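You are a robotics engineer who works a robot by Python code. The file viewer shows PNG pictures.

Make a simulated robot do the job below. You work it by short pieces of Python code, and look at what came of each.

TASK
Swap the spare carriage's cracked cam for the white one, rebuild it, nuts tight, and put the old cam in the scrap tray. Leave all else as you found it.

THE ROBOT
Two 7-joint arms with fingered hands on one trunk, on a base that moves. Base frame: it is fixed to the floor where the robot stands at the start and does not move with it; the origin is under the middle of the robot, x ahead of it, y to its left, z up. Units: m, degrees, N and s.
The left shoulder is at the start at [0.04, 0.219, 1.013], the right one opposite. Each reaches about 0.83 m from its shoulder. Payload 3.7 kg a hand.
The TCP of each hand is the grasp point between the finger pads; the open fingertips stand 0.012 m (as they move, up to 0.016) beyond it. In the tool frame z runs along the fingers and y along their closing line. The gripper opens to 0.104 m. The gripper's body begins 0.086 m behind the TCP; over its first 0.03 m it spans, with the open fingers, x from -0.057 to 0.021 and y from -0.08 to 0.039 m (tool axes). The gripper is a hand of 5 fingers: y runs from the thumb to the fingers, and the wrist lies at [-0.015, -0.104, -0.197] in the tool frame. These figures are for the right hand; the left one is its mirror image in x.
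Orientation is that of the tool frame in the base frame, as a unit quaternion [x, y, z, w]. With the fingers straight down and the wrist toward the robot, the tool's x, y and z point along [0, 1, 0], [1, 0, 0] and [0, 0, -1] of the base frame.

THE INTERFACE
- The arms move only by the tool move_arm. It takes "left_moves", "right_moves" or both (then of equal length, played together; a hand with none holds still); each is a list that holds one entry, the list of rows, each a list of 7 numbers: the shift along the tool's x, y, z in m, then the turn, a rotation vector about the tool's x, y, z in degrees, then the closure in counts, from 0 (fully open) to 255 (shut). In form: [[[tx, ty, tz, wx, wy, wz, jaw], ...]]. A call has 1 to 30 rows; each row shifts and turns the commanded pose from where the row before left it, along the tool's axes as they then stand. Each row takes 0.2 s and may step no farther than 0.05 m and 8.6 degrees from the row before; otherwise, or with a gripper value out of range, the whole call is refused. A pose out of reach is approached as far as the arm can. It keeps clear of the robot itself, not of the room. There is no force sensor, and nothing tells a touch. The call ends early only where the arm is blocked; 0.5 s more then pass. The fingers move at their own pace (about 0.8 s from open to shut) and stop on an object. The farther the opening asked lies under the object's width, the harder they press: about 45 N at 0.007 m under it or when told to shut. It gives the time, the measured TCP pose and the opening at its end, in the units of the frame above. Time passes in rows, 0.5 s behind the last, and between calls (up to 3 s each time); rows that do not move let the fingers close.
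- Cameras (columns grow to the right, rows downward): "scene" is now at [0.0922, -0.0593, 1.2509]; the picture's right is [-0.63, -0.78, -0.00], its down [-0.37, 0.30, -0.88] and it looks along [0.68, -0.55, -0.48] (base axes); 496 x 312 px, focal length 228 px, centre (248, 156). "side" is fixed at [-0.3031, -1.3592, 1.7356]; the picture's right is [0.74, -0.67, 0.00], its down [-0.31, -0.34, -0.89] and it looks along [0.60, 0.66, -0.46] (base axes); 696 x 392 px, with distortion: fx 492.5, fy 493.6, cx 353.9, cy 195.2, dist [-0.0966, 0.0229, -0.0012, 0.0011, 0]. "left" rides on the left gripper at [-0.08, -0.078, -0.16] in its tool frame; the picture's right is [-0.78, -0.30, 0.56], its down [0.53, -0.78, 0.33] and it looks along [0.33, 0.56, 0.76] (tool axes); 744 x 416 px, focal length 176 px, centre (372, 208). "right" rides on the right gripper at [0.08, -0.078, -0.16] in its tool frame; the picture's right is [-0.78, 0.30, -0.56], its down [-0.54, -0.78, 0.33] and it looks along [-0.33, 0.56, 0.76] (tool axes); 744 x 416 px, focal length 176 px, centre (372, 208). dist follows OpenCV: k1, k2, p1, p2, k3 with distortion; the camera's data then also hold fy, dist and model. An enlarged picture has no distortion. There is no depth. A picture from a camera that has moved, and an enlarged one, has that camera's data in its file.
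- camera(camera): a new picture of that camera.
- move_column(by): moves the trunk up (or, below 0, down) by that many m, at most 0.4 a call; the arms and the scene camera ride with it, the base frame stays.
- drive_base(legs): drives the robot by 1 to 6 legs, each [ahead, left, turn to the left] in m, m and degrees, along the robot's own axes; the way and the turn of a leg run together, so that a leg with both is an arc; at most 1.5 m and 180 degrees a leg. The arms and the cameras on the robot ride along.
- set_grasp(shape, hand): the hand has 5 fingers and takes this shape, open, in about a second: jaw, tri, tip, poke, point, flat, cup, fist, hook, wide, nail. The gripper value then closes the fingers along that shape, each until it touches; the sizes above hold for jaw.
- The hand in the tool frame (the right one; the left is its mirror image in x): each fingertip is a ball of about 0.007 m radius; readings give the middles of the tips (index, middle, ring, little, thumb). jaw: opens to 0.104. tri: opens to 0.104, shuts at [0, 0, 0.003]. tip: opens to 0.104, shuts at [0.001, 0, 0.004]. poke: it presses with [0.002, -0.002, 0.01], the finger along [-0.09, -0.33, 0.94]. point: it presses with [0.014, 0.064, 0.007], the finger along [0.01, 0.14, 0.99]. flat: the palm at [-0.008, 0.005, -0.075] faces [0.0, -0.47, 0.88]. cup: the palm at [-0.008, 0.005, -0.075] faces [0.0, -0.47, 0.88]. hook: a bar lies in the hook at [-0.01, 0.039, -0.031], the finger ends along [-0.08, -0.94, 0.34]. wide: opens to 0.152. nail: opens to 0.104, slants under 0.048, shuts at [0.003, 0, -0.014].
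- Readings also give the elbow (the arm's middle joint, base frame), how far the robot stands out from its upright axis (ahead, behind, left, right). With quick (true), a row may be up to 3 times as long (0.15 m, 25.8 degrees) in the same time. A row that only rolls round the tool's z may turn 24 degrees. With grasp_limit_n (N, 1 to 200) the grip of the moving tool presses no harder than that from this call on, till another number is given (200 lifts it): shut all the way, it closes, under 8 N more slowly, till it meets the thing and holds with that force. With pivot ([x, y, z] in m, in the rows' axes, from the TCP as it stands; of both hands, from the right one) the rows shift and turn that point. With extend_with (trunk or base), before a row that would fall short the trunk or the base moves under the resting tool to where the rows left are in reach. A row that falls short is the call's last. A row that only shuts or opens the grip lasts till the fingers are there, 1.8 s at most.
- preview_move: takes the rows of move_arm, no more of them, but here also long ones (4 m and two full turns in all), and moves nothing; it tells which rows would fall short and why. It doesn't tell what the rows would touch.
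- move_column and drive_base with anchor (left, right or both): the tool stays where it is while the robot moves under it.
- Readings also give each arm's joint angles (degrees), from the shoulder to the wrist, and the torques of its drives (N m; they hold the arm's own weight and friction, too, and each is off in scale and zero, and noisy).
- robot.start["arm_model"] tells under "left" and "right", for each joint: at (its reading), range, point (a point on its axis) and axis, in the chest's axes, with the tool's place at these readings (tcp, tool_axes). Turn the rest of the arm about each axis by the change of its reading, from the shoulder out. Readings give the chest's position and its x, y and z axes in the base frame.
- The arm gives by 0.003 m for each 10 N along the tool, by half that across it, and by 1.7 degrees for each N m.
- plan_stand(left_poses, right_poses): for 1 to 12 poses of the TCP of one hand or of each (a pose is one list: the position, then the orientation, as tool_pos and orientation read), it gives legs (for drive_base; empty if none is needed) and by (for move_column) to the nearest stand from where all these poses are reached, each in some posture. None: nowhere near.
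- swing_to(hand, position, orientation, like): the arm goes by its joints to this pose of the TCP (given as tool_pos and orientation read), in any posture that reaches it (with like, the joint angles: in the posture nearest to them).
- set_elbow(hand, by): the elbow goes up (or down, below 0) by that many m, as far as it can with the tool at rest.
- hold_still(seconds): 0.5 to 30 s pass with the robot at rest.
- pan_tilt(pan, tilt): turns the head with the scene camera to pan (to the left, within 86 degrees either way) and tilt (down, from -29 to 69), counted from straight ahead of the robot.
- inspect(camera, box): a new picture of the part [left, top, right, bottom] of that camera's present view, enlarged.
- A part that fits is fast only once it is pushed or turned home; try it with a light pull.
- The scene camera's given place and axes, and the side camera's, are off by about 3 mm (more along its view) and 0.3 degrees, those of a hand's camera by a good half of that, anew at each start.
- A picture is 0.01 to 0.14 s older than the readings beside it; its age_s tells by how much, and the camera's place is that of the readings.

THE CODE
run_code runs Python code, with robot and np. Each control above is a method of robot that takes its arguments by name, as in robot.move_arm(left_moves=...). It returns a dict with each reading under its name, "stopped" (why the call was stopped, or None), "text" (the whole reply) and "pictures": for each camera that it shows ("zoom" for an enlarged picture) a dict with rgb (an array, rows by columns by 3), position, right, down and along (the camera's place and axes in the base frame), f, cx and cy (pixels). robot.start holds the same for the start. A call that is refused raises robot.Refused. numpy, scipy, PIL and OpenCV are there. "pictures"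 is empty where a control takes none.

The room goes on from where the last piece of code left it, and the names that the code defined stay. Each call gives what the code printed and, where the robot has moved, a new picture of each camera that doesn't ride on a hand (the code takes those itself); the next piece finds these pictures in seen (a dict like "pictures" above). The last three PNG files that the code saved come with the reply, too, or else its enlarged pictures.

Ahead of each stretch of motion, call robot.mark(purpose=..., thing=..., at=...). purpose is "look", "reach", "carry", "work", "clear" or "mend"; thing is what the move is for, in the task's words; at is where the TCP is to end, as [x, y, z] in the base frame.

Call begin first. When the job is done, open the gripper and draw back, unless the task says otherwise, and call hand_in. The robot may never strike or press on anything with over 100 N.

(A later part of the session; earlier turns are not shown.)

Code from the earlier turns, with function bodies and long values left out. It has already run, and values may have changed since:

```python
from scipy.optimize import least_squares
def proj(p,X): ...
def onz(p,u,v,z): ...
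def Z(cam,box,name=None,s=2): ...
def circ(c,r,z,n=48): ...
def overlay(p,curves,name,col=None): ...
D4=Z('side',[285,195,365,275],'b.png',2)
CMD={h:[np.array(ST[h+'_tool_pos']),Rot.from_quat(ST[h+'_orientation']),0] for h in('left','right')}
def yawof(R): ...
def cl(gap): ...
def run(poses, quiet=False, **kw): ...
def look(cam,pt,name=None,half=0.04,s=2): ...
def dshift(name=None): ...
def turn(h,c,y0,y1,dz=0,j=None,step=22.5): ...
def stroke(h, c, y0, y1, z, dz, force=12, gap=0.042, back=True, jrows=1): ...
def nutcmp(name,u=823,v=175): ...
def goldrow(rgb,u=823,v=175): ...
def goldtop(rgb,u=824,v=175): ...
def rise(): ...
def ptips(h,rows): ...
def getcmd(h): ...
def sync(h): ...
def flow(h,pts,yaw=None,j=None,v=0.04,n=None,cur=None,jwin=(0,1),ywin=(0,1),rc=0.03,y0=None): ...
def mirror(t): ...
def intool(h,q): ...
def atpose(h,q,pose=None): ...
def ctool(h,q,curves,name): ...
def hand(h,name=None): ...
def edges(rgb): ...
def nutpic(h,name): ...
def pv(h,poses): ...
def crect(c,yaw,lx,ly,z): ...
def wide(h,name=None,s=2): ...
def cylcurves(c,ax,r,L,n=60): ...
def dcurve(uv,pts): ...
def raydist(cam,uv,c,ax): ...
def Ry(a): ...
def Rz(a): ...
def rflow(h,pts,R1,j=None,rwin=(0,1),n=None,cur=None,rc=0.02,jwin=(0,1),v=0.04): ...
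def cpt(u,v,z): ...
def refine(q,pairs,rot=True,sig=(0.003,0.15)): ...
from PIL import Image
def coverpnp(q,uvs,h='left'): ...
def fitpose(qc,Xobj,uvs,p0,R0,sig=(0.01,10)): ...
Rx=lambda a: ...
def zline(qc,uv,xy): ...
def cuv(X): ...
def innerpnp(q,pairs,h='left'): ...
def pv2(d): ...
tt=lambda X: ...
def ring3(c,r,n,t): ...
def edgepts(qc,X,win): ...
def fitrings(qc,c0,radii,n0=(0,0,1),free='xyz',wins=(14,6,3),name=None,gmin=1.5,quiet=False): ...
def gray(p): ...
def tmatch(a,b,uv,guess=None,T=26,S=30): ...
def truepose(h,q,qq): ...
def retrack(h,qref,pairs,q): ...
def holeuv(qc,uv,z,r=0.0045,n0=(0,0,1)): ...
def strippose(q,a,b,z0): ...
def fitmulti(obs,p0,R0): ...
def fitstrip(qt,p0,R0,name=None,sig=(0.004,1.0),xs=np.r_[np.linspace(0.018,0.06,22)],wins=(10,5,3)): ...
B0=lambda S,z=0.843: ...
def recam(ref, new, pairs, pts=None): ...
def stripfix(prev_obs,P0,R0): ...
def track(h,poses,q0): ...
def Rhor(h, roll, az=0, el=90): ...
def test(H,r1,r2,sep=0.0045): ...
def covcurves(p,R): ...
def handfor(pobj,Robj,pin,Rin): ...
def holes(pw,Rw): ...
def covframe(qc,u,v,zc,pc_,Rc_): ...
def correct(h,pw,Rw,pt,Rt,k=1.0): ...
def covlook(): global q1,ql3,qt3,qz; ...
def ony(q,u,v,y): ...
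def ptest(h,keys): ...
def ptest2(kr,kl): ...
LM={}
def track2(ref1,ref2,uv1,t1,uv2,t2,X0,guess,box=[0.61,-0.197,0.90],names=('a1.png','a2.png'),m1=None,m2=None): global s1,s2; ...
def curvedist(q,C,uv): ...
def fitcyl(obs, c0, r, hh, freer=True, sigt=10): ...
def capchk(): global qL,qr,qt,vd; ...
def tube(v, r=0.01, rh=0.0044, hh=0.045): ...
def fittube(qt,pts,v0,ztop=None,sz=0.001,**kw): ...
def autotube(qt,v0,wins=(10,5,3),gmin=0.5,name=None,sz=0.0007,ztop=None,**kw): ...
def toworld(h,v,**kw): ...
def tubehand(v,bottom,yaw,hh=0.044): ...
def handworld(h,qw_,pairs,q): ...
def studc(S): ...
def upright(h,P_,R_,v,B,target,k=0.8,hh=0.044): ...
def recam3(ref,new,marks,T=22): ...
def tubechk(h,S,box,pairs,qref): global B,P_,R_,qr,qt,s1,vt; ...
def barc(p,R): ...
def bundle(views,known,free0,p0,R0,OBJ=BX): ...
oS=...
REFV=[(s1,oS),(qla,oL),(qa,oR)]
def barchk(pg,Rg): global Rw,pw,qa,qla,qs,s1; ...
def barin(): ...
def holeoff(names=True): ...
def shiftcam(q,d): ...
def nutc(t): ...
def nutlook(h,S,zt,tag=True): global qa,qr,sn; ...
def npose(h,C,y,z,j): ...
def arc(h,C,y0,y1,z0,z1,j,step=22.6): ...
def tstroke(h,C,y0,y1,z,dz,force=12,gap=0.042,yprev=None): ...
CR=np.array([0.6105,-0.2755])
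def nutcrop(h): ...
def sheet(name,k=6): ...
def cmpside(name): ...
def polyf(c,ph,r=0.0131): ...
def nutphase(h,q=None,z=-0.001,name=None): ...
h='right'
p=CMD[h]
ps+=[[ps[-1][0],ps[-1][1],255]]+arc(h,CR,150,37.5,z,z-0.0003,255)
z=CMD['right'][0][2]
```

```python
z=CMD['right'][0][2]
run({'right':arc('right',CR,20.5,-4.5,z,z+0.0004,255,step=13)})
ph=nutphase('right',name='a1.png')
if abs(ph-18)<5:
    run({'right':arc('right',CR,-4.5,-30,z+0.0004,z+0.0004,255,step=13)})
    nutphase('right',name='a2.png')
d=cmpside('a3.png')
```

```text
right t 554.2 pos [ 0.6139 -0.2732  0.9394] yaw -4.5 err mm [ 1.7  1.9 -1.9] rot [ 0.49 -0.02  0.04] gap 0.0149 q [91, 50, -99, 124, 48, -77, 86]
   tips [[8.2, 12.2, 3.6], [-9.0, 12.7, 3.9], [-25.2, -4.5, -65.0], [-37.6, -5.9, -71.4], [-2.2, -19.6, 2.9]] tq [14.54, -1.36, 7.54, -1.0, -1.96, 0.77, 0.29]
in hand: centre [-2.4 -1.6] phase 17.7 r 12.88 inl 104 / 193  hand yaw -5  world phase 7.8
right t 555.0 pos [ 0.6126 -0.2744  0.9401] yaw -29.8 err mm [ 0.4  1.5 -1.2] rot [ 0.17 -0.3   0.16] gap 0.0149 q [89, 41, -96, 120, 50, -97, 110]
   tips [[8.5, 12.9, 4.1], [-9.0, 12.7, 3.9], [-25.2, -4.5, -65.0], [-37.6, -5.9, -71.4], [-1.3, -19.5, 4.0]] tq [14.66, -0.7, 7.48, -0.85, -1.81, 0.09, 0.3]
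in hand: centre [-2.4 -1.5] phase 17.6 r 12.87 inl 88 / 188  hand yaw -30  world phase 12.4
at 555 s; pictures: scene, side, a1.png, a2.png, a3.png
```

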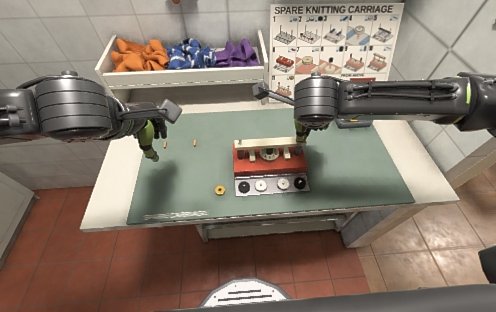

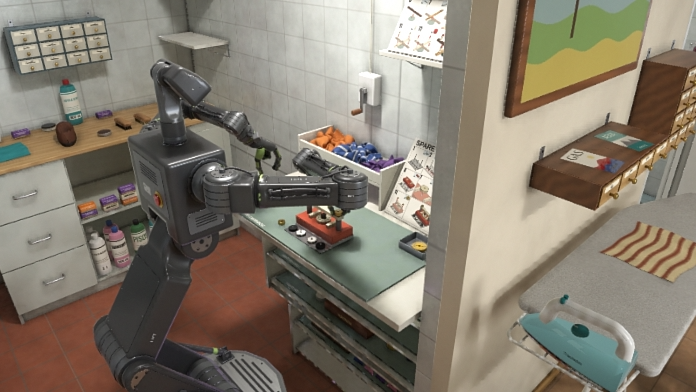

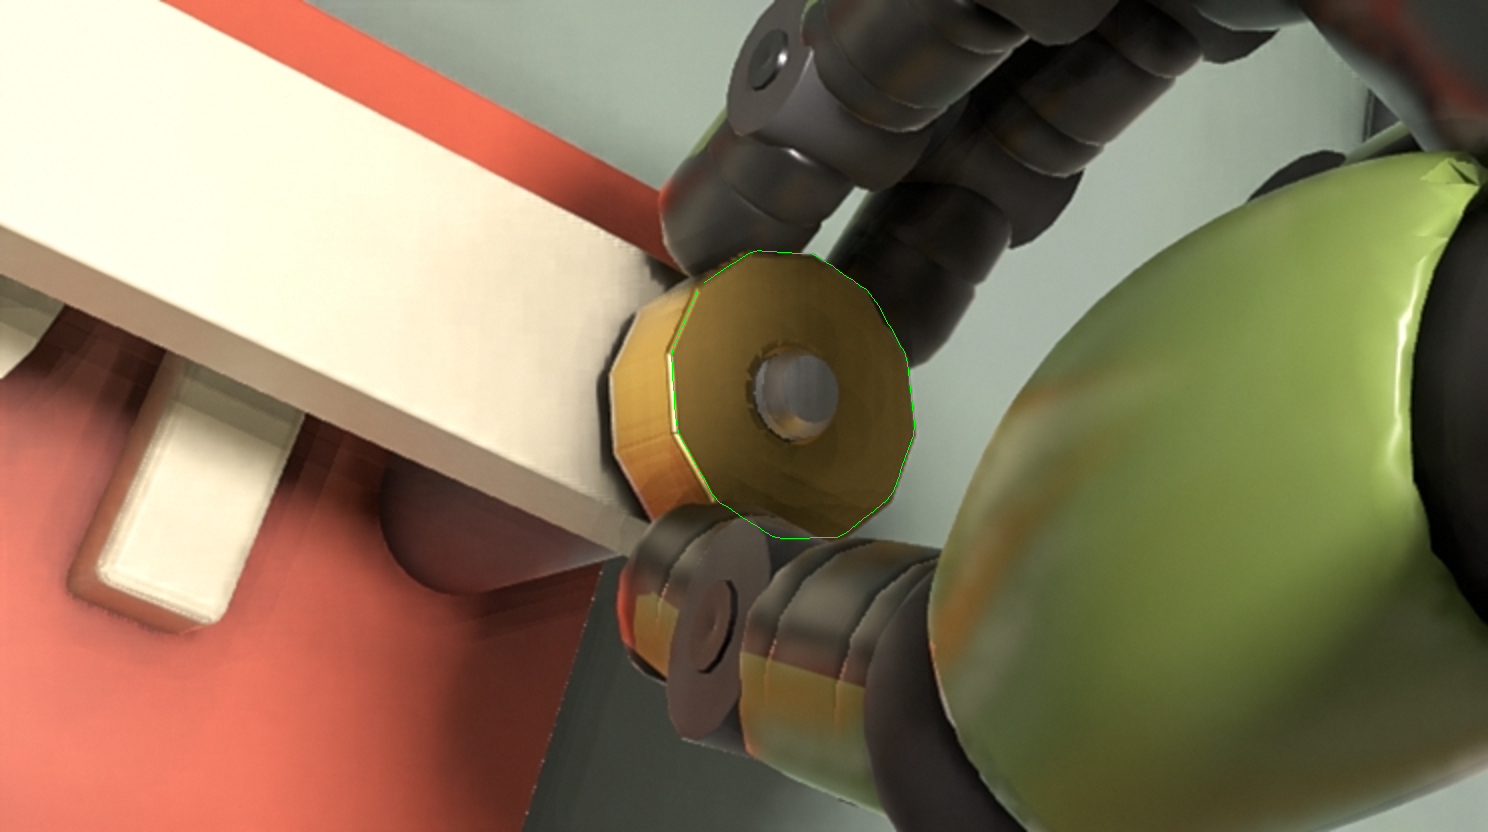

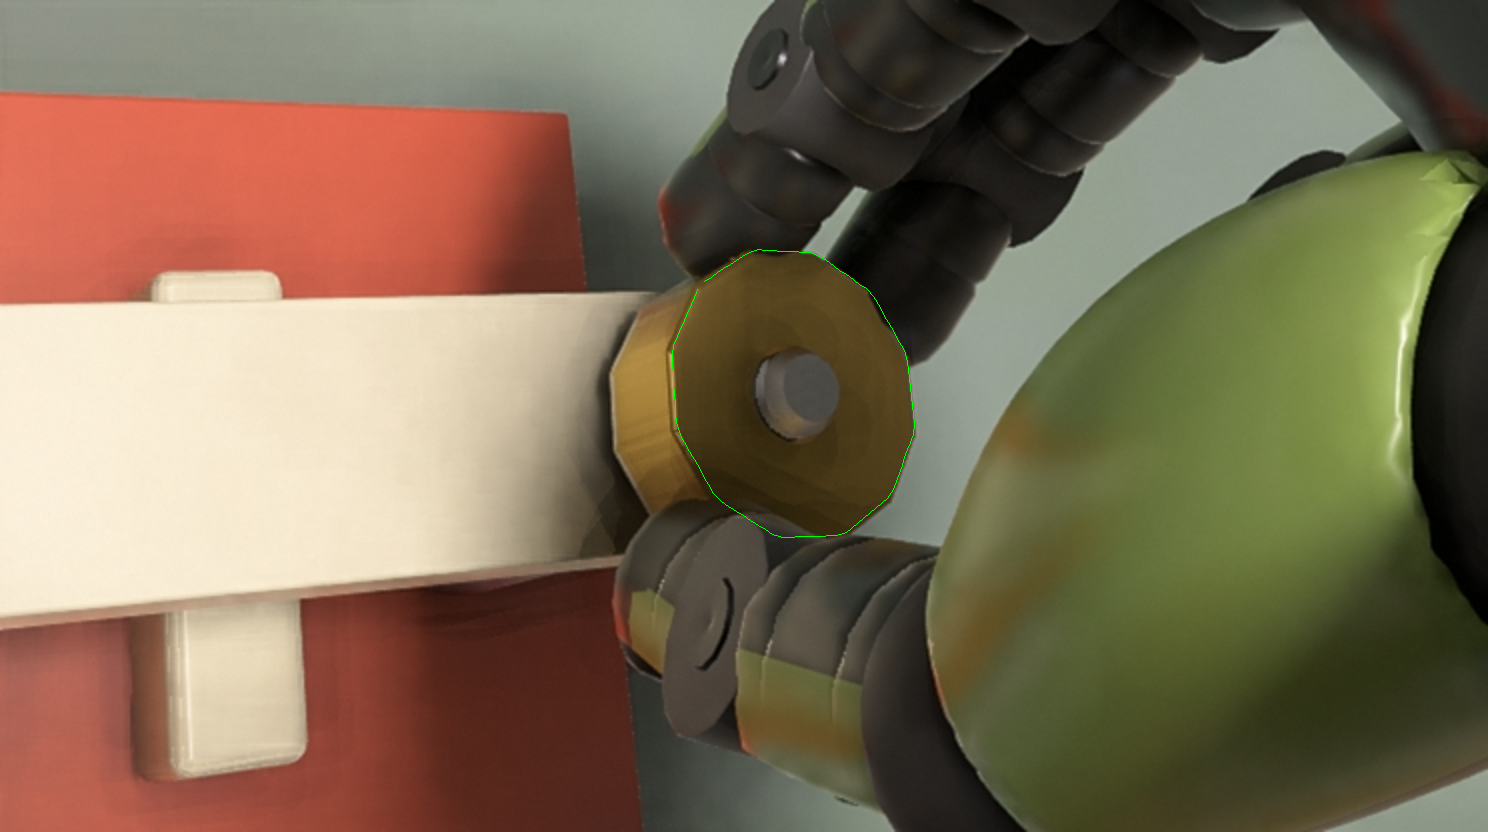

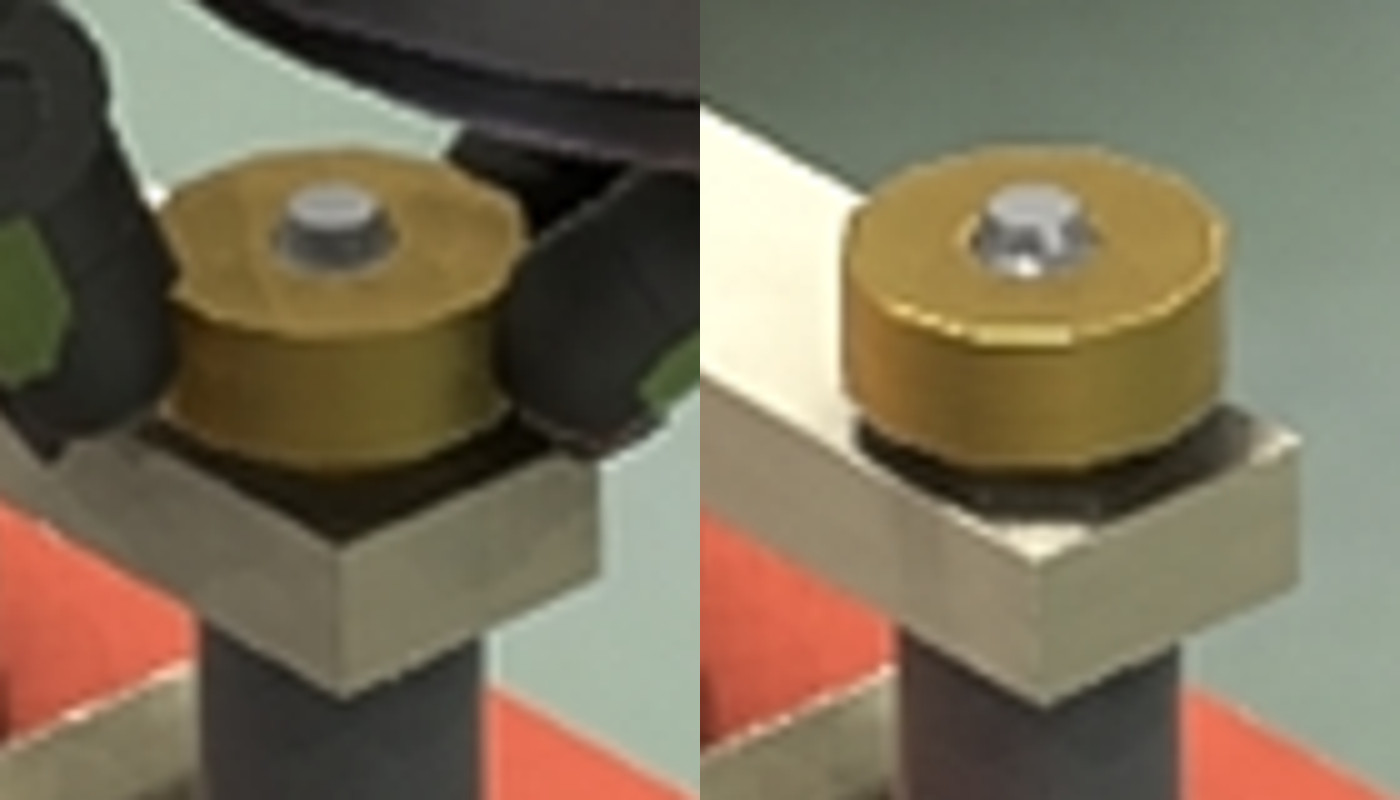

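```python
h='right'; p=CMD[h]; z=0.9418
ps=[[p[0],p[1],cl(0.042)]]+arc(h,CR,-30,105,p[0][2],z,cl(0.042)); ps+=[[ps[-1][0],ps[-1][1],255]]+arc(h,CR,105,85,z,z,255,step=10.1)
run({h:ps},grasp_limit_n=14)
ph0=nutphase('right',name='a1.png'); y=85
while y>-16:
    run({h:arc(h,CR,y,y-20,z,z,255,step=10.1)}); y-=20
    ph=nutphase('right',name='a2.png'); lag=(ph0-ph+5)%30-5; print('lag',round(lag,1))
    if lag>4: break
    ph0=ph
```

```text
right t 559.9 pos [ 0.6125 -0.2737  0.9413] yaw 84.7 err mm [ 2.3  0.1 -0.5] rot [ 0.    0.11 -0.27] gap 0.019 q [82, 53, -86, 98, 111, -61, -47]
   tips [[9.3, 14.9, 3.0], [-9.1, 12.3, 3.2], [-23.8, -7.5, -61.3], [-36.3, -8.1, -66.0], [-3.4, -18.3, 3.4]] tq [13.81, -0.64, 6.72, 1.02, 1.06, 0.76, 0.21]
in hand: centre [ 0.6 -0.9] phase 18.9 r 12.92 inl 130 / 216  hand yaw 85  world phase 6.1
right t 561.0 pos [ 0.6122 -0.2731  0.9413] yaw 64.7 err mm [ 1.4  0.6 -0.5] rot [ 0.22 -0.05 -0.29] gap 0.019 q [87, 58, -92, 107, 98, -50, -20]
   tips [[8.9, 13.8, 2.7], [-8.2, 13.2, 3.5], [-25.3, -5.0, -66.2], [-35.4, -5.8, -71.1], [-1.8, -20.1, 2.3]] tq [13.77, -1.34, 7.4, 1.26, 0.73, 1.36, 0.22]
in hand: centre [ 0.5 -1.2] phase 15.0 r 12.96 inl 124 / 216  hand yaw 65  world phase 20.0
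lag 3.9
right t 561.8 pos [ 0.6119 -0.2729  0.9412] yaw 45.1 err mm [ 0.6  1.  -0.6] rot [0.41 0.08 0.08] gap 0.0186 q [88, 59, -94, 115, 78, -48, 15]
   tips [[8.9, 13.8, 2.7], [-8.2, 13.2, 3.5], [-25.3, -5.0, -66.2], [-35.4, -5.8, -71.1], [-0.7, -20.1, 3.9]] tq [13.33, -0.75, 7.62, 0.36, -0.21, 1.33, 0.22]
in hand: centre [-0.7 -1.4] phase 9.2 r 12.99 inl 129 / 195  hand yaw 45  world phase 5.8
lag 5.8
at 562 s; pictures: scene, side, a1.png, a2.png
```

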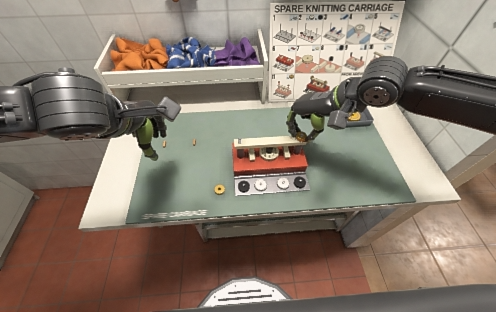

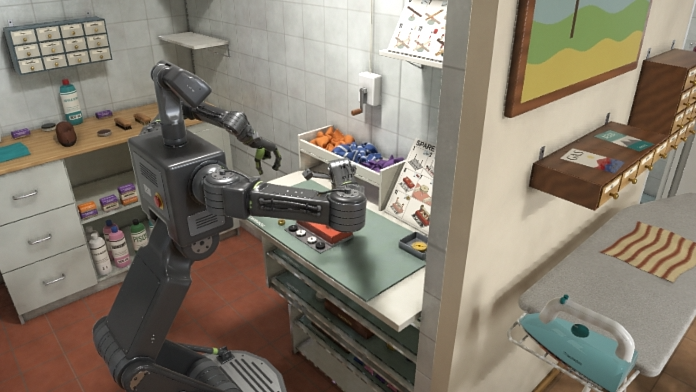

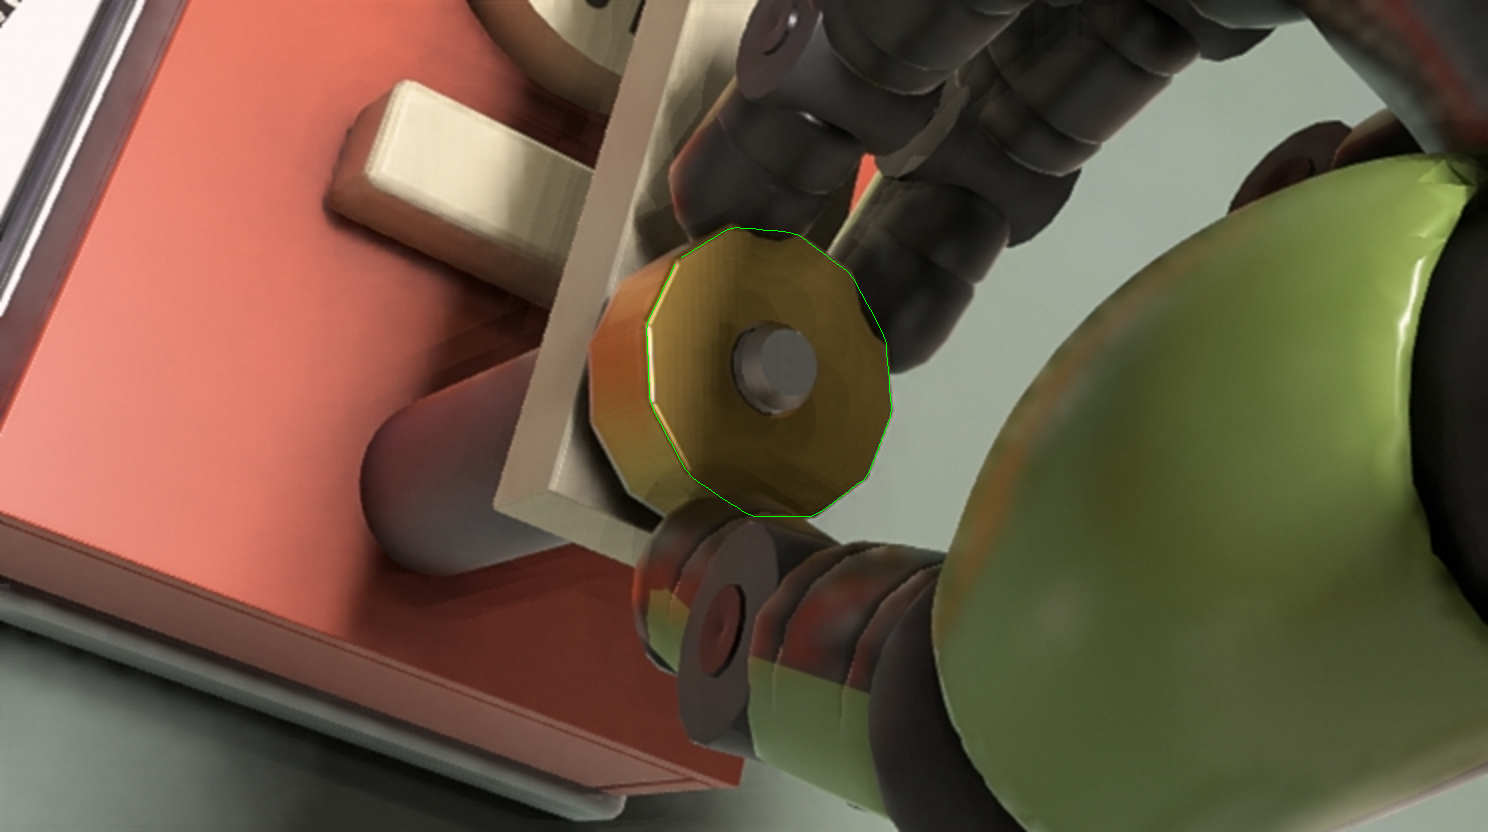

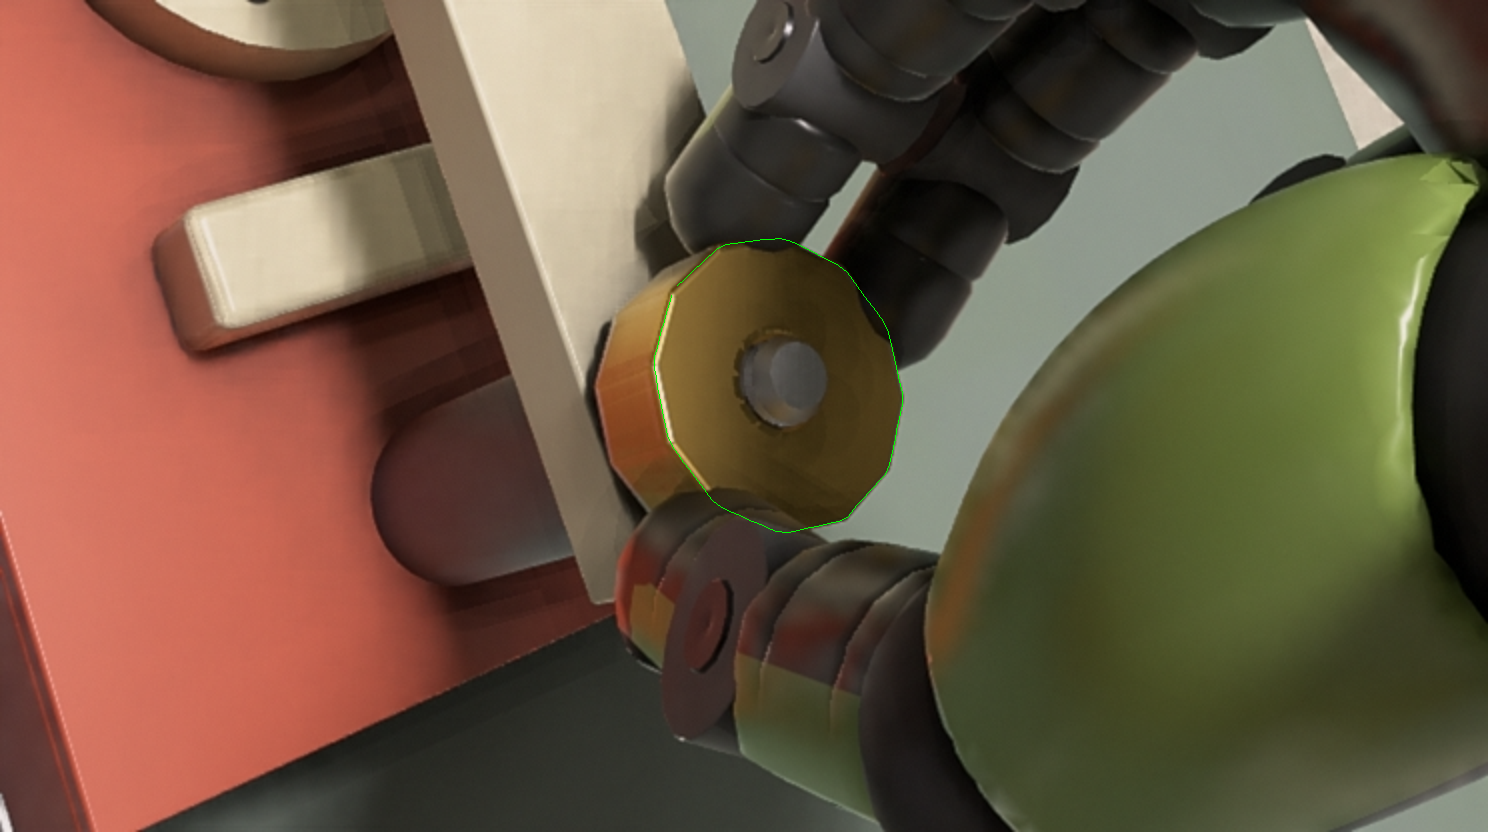

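```python
ph0=ph
while y>-26:
    run({h:arc(h,CR,y,y-20,z,z,255,step=10.1)}); y-=20
    ph=nutphase('right',name='a2.png'); lag=(ph0-ph+6)%30-6; print('lag',round(lag,1))
    ph0=ph
    if lag>11: break
d=cmpside('a3.png')
```

```text
right t 562.6 pos [ 0.614  -0.2731  0.9397] yaw 25.2 err mm [ 2.2  1.2 -2.1] rot [ 0.48 -0.31  0.16] gap 0.0184 q [87, 58, -94, 121, 59, -57, 47]
   tips [[8.9, 13.8, 2.7], [-8.2, 13.2, 3.5], [-25.3, -5.0, -66.2], [-35.4, -5.8, -71.1], [-2.0, -19.9, 3.3]] tq [12.71, -1.25, 7.73, -0.02, -0.92, 1.25, 0.3]
in hand: centre [-0.6 -2.2] phase 0.2 r 12.94 inl 115 / 209  hand yaw 25  world phase 24.8
lag 9.0
right t 563.4 pos [ 0.6144 -0.2758  0.9416] yaw 4.9 err mm [ 2.3 -0.9 -0.2] rot [ 0.01 -0.32 -0.06] gap 0.0178 q [87, 53, -94, 124, 50, -72, 73]
   tips [[8.9, 13.8, 2.7], [-9.2, 11.3, 3.8], [-25.3, -5.0, -66.2], [-35.4, -5.8, -71.1], [-5.0, -20.4, 2.4]] tq [12.79, -2.84, 7.75, 0.88, -1.06, 1.66, 0.53]
in hand: centre [ 0.9 -2.4] phase 10.2 r 12.80 inl 104 / 199  hand yaw 5  world phase 24.8
lag 20.0
at 563 s; pictures: scene, side, a2.png, a3.png
```

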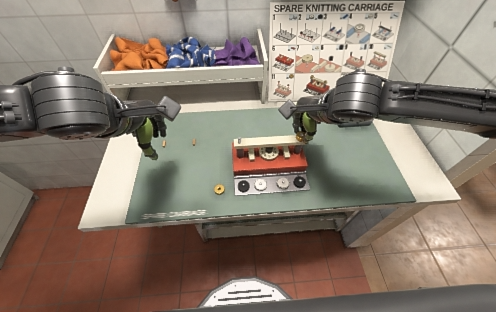

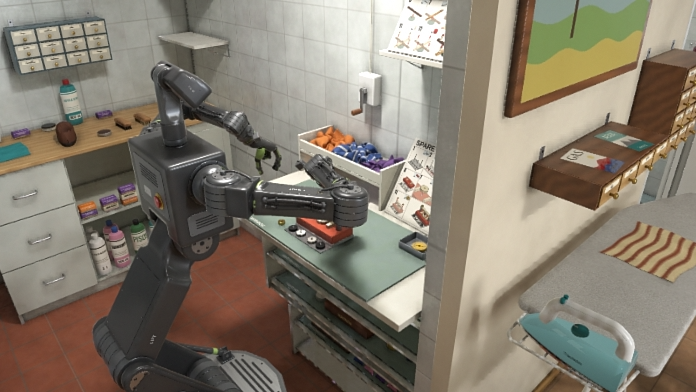

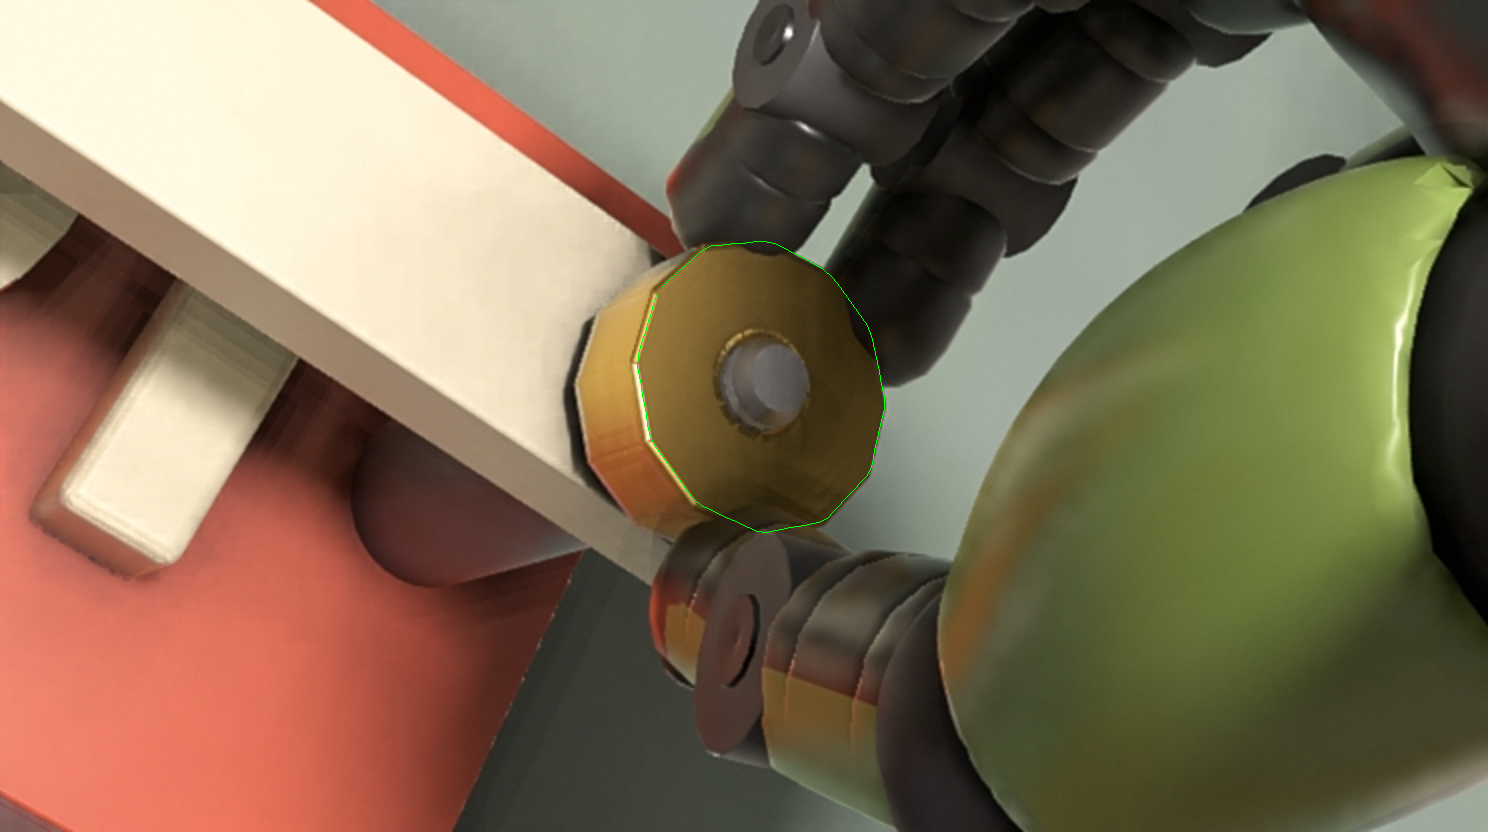

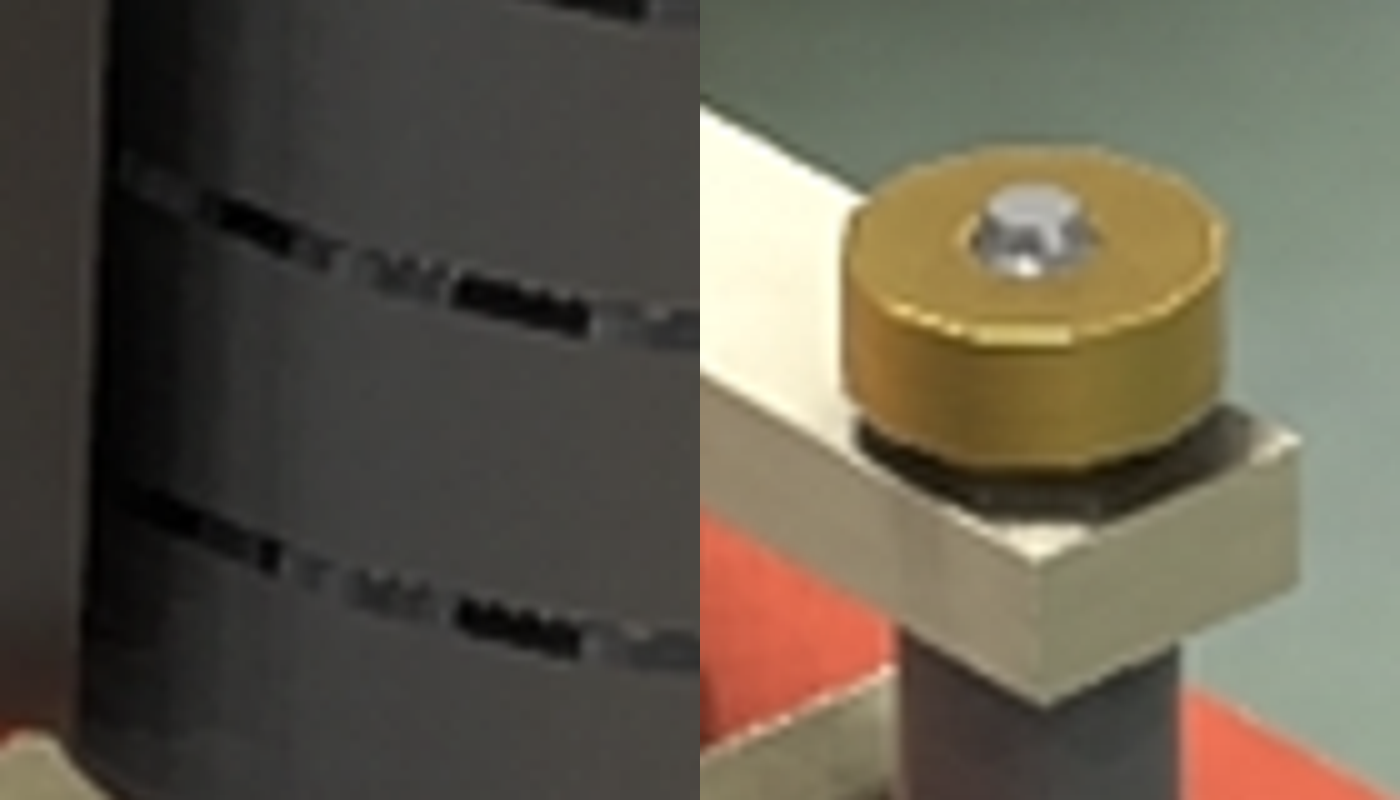

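```python
p=CMD[h]; z=0.9418
ps=[[p[0],p[1],cl(0.04)]]+arc(h,CR,5,45,p[0][2],z,cl(0.04)); ps+=[[ps[-1][0],ps[-1][1],255]]+arc(h,CR,45,25,z,z,255,step=10.1)
run({h:ps},grasp_limit_n=24)
nutphase('right',name='a1.png')
run({h:arc(h,CR,25,10,z,z,255,step=7.6)})
nutphase('right',name='a2.png')
```

```text
right t 567.0 pos [ 0.6144 -0.2717  0.941 ] yaw 25.0 err mm [ 2.6  2.6 -0.8] rot [ 0.58 -0.37  0.  ] gap 0.0137 q [89, 58, -96, 121, 58, -56, 48]
   tips [[8.7, 8.4, 4.4], [-8.8, 12.2, 4.2], [-24.3, -7.5, -60.7], [-35.9, -8.4, -66.3], [-5.1, -21.5, 1.9]] tq [12.41, 1.32, 6.1, -1.41, -0.99, -0.26, -0.07]
in hand: centre [-2.6 -3.9] phase 29.4 r 12.71 inl 93 / 186  hand yaw 25  world phase 25.6
right t 568.0 pos [ 0.6143 -0.2696  0.9425] yaw 10.0 err mm [2.2 5.1 0.7] rot [ 0.37 -0.46 -0.02] gap 0.0118 q [88, 54, -96, 123, 50, -67, 69]
   tips [[7.7, 9.6, 5.2], [-9.9, 10.4, 3.5], [-25.1, -5.2, -64.6], [-37.1, -5.0, -69.8], [-5.1, -21.5, 1.9]] tq [13.06, 2.1, 5.99, -1.68, -1.34, -0.75, 0.11]
in hand: centre [-2.6 -3.8] phase 26.4 r 12.76 inl 109 / 183  hand yaw 10  world phase 13.6
at 568 s; pictures: scene, side, a1.png, a2.png
```

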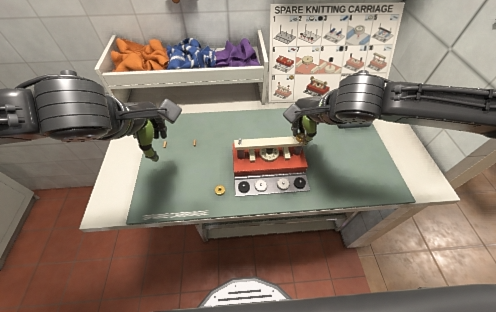

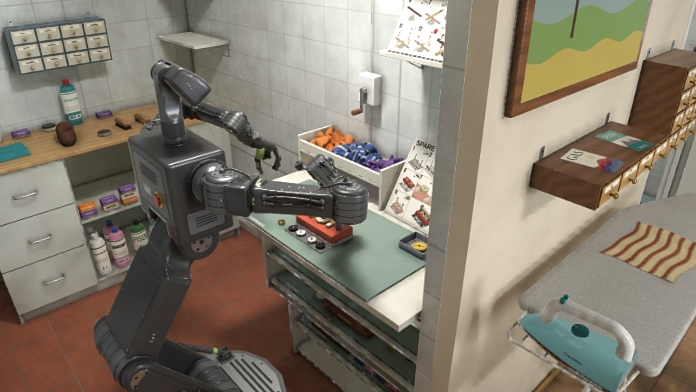

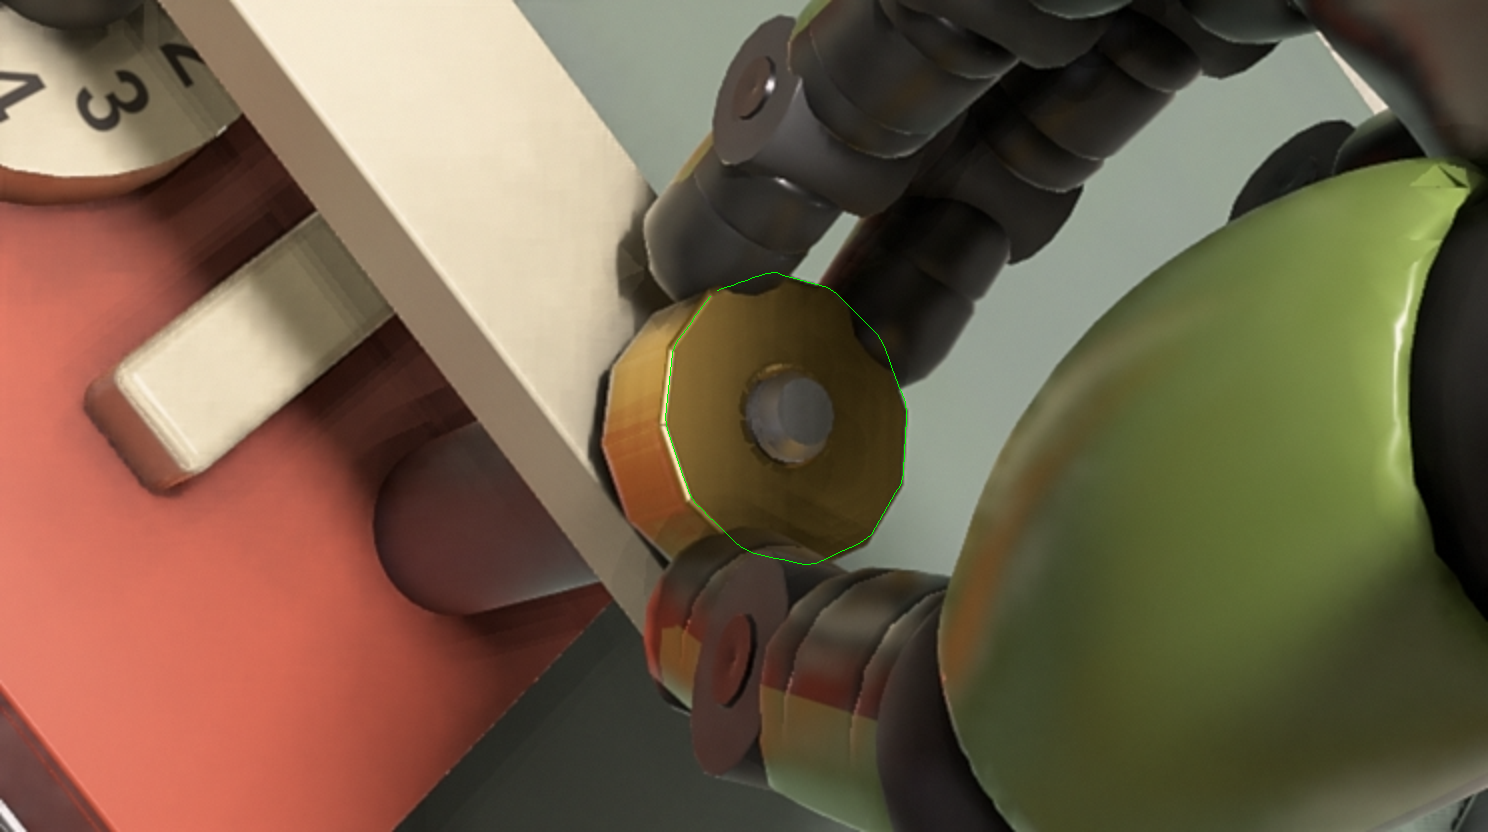

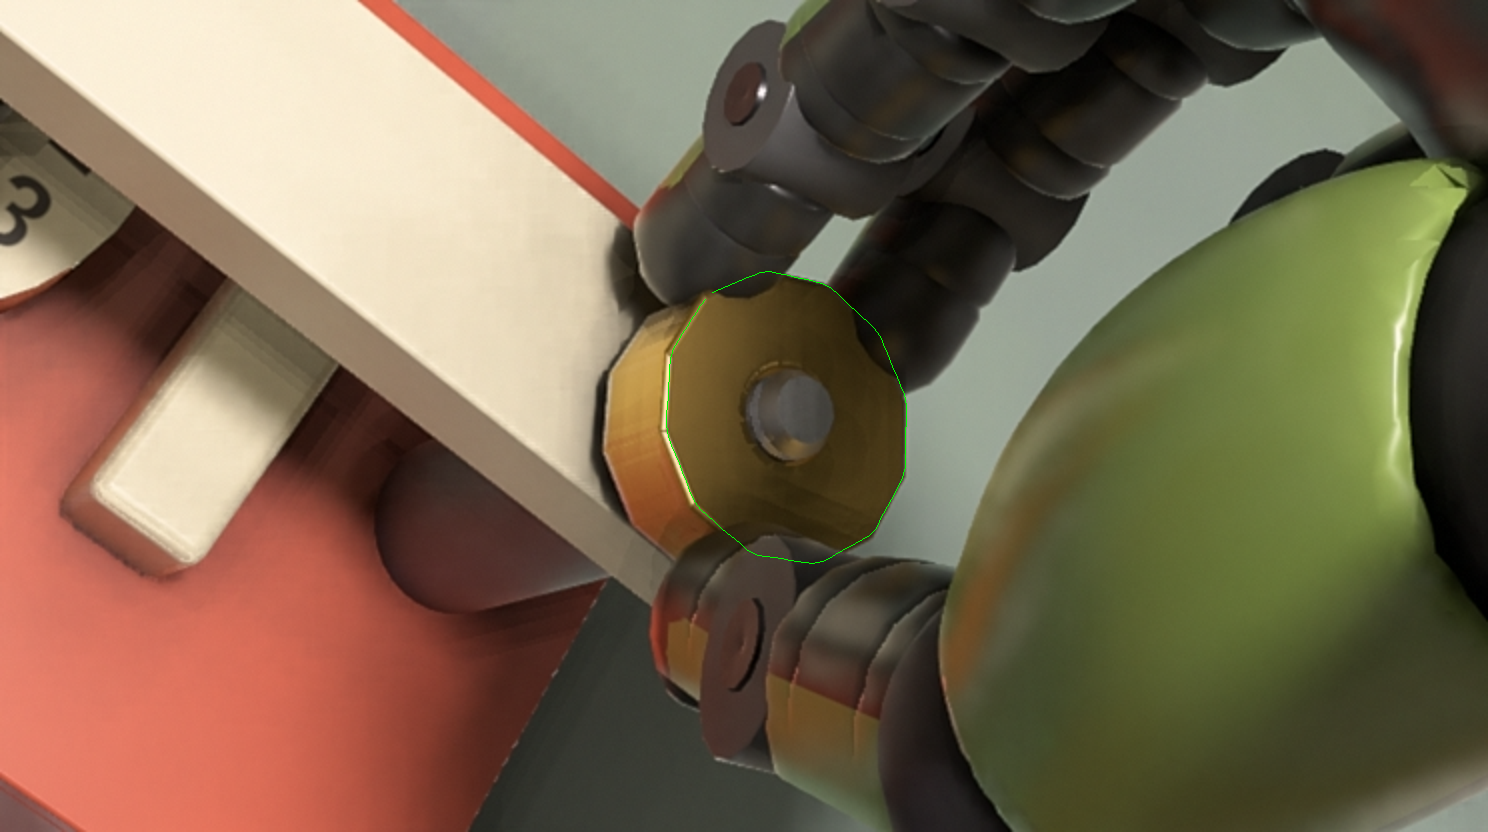

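```python
def carr():
    s=look('scene',[0.61,-0.197,0.90],None,half=0.1); s=shiftcam(s,[-0.0006,0.0006,-0.0015]); o={}
    for k in ('cNL','cNR','cFL'):
        w,mx=tmatch(gray(REFV[0][0]),gray(s),oS[k],proj(s,LM[k])[0],T=14,S=30)
        if w is not None and mx>0.8: o[k]=((onz(s,*w,0.872)-LM[k])[:2]*1000).round(1).tolist()
    print('carriage',o)
carr()
y=10; ph0=26.4
while y>-29:
    run({h:arc(h,CR,y,y-15,z,z,255,step=7.6)}); y-=15
    ph=nutphase('right',name='a2.png'); lag=(ph0-ph+7)%30-7; print('lag',round(lag,1)); ph0=ph; carr()
    if lag>11: break
```

```text
carriage {'cNL': [-0.8, -0.0], 'cNR': [3.0, -5.9], 'cFL': [-0.8, 0.4]}
right t 568.9 pos [ 0.615  -0.2789  0.9421] yaw -5.7 err mm [ 2.8 -3.7  0.3] rot [-0.1  -0.4  -0.68] gap 0.01 q [88, 50, -95, 124, 47, -80, 85]
   tips [[11.7, 10.9, 4.5], [-9.2, 7.3, 2.6], [-24.7, -4.6, -66.5], [-37.1, -5.0, -69.8], [-4.4, -20.5, 2.3]] tq [12.01, -4.14, 6.81, 2.05, -0.53, 2.09, 0.49]
in hand: centre [ 3.2 -5.1] phase 12.8 r 12.70 inl 96 / 172  hand yaw -5  world phase 12.2
lag 13.6
carriage {'cNL': [-0.8, 0.2], 'cNR': [2.5, -5.7], 'cFL': [-1.1, 0.3]}
at 569 s; pictures: scene, side, a2.png
```

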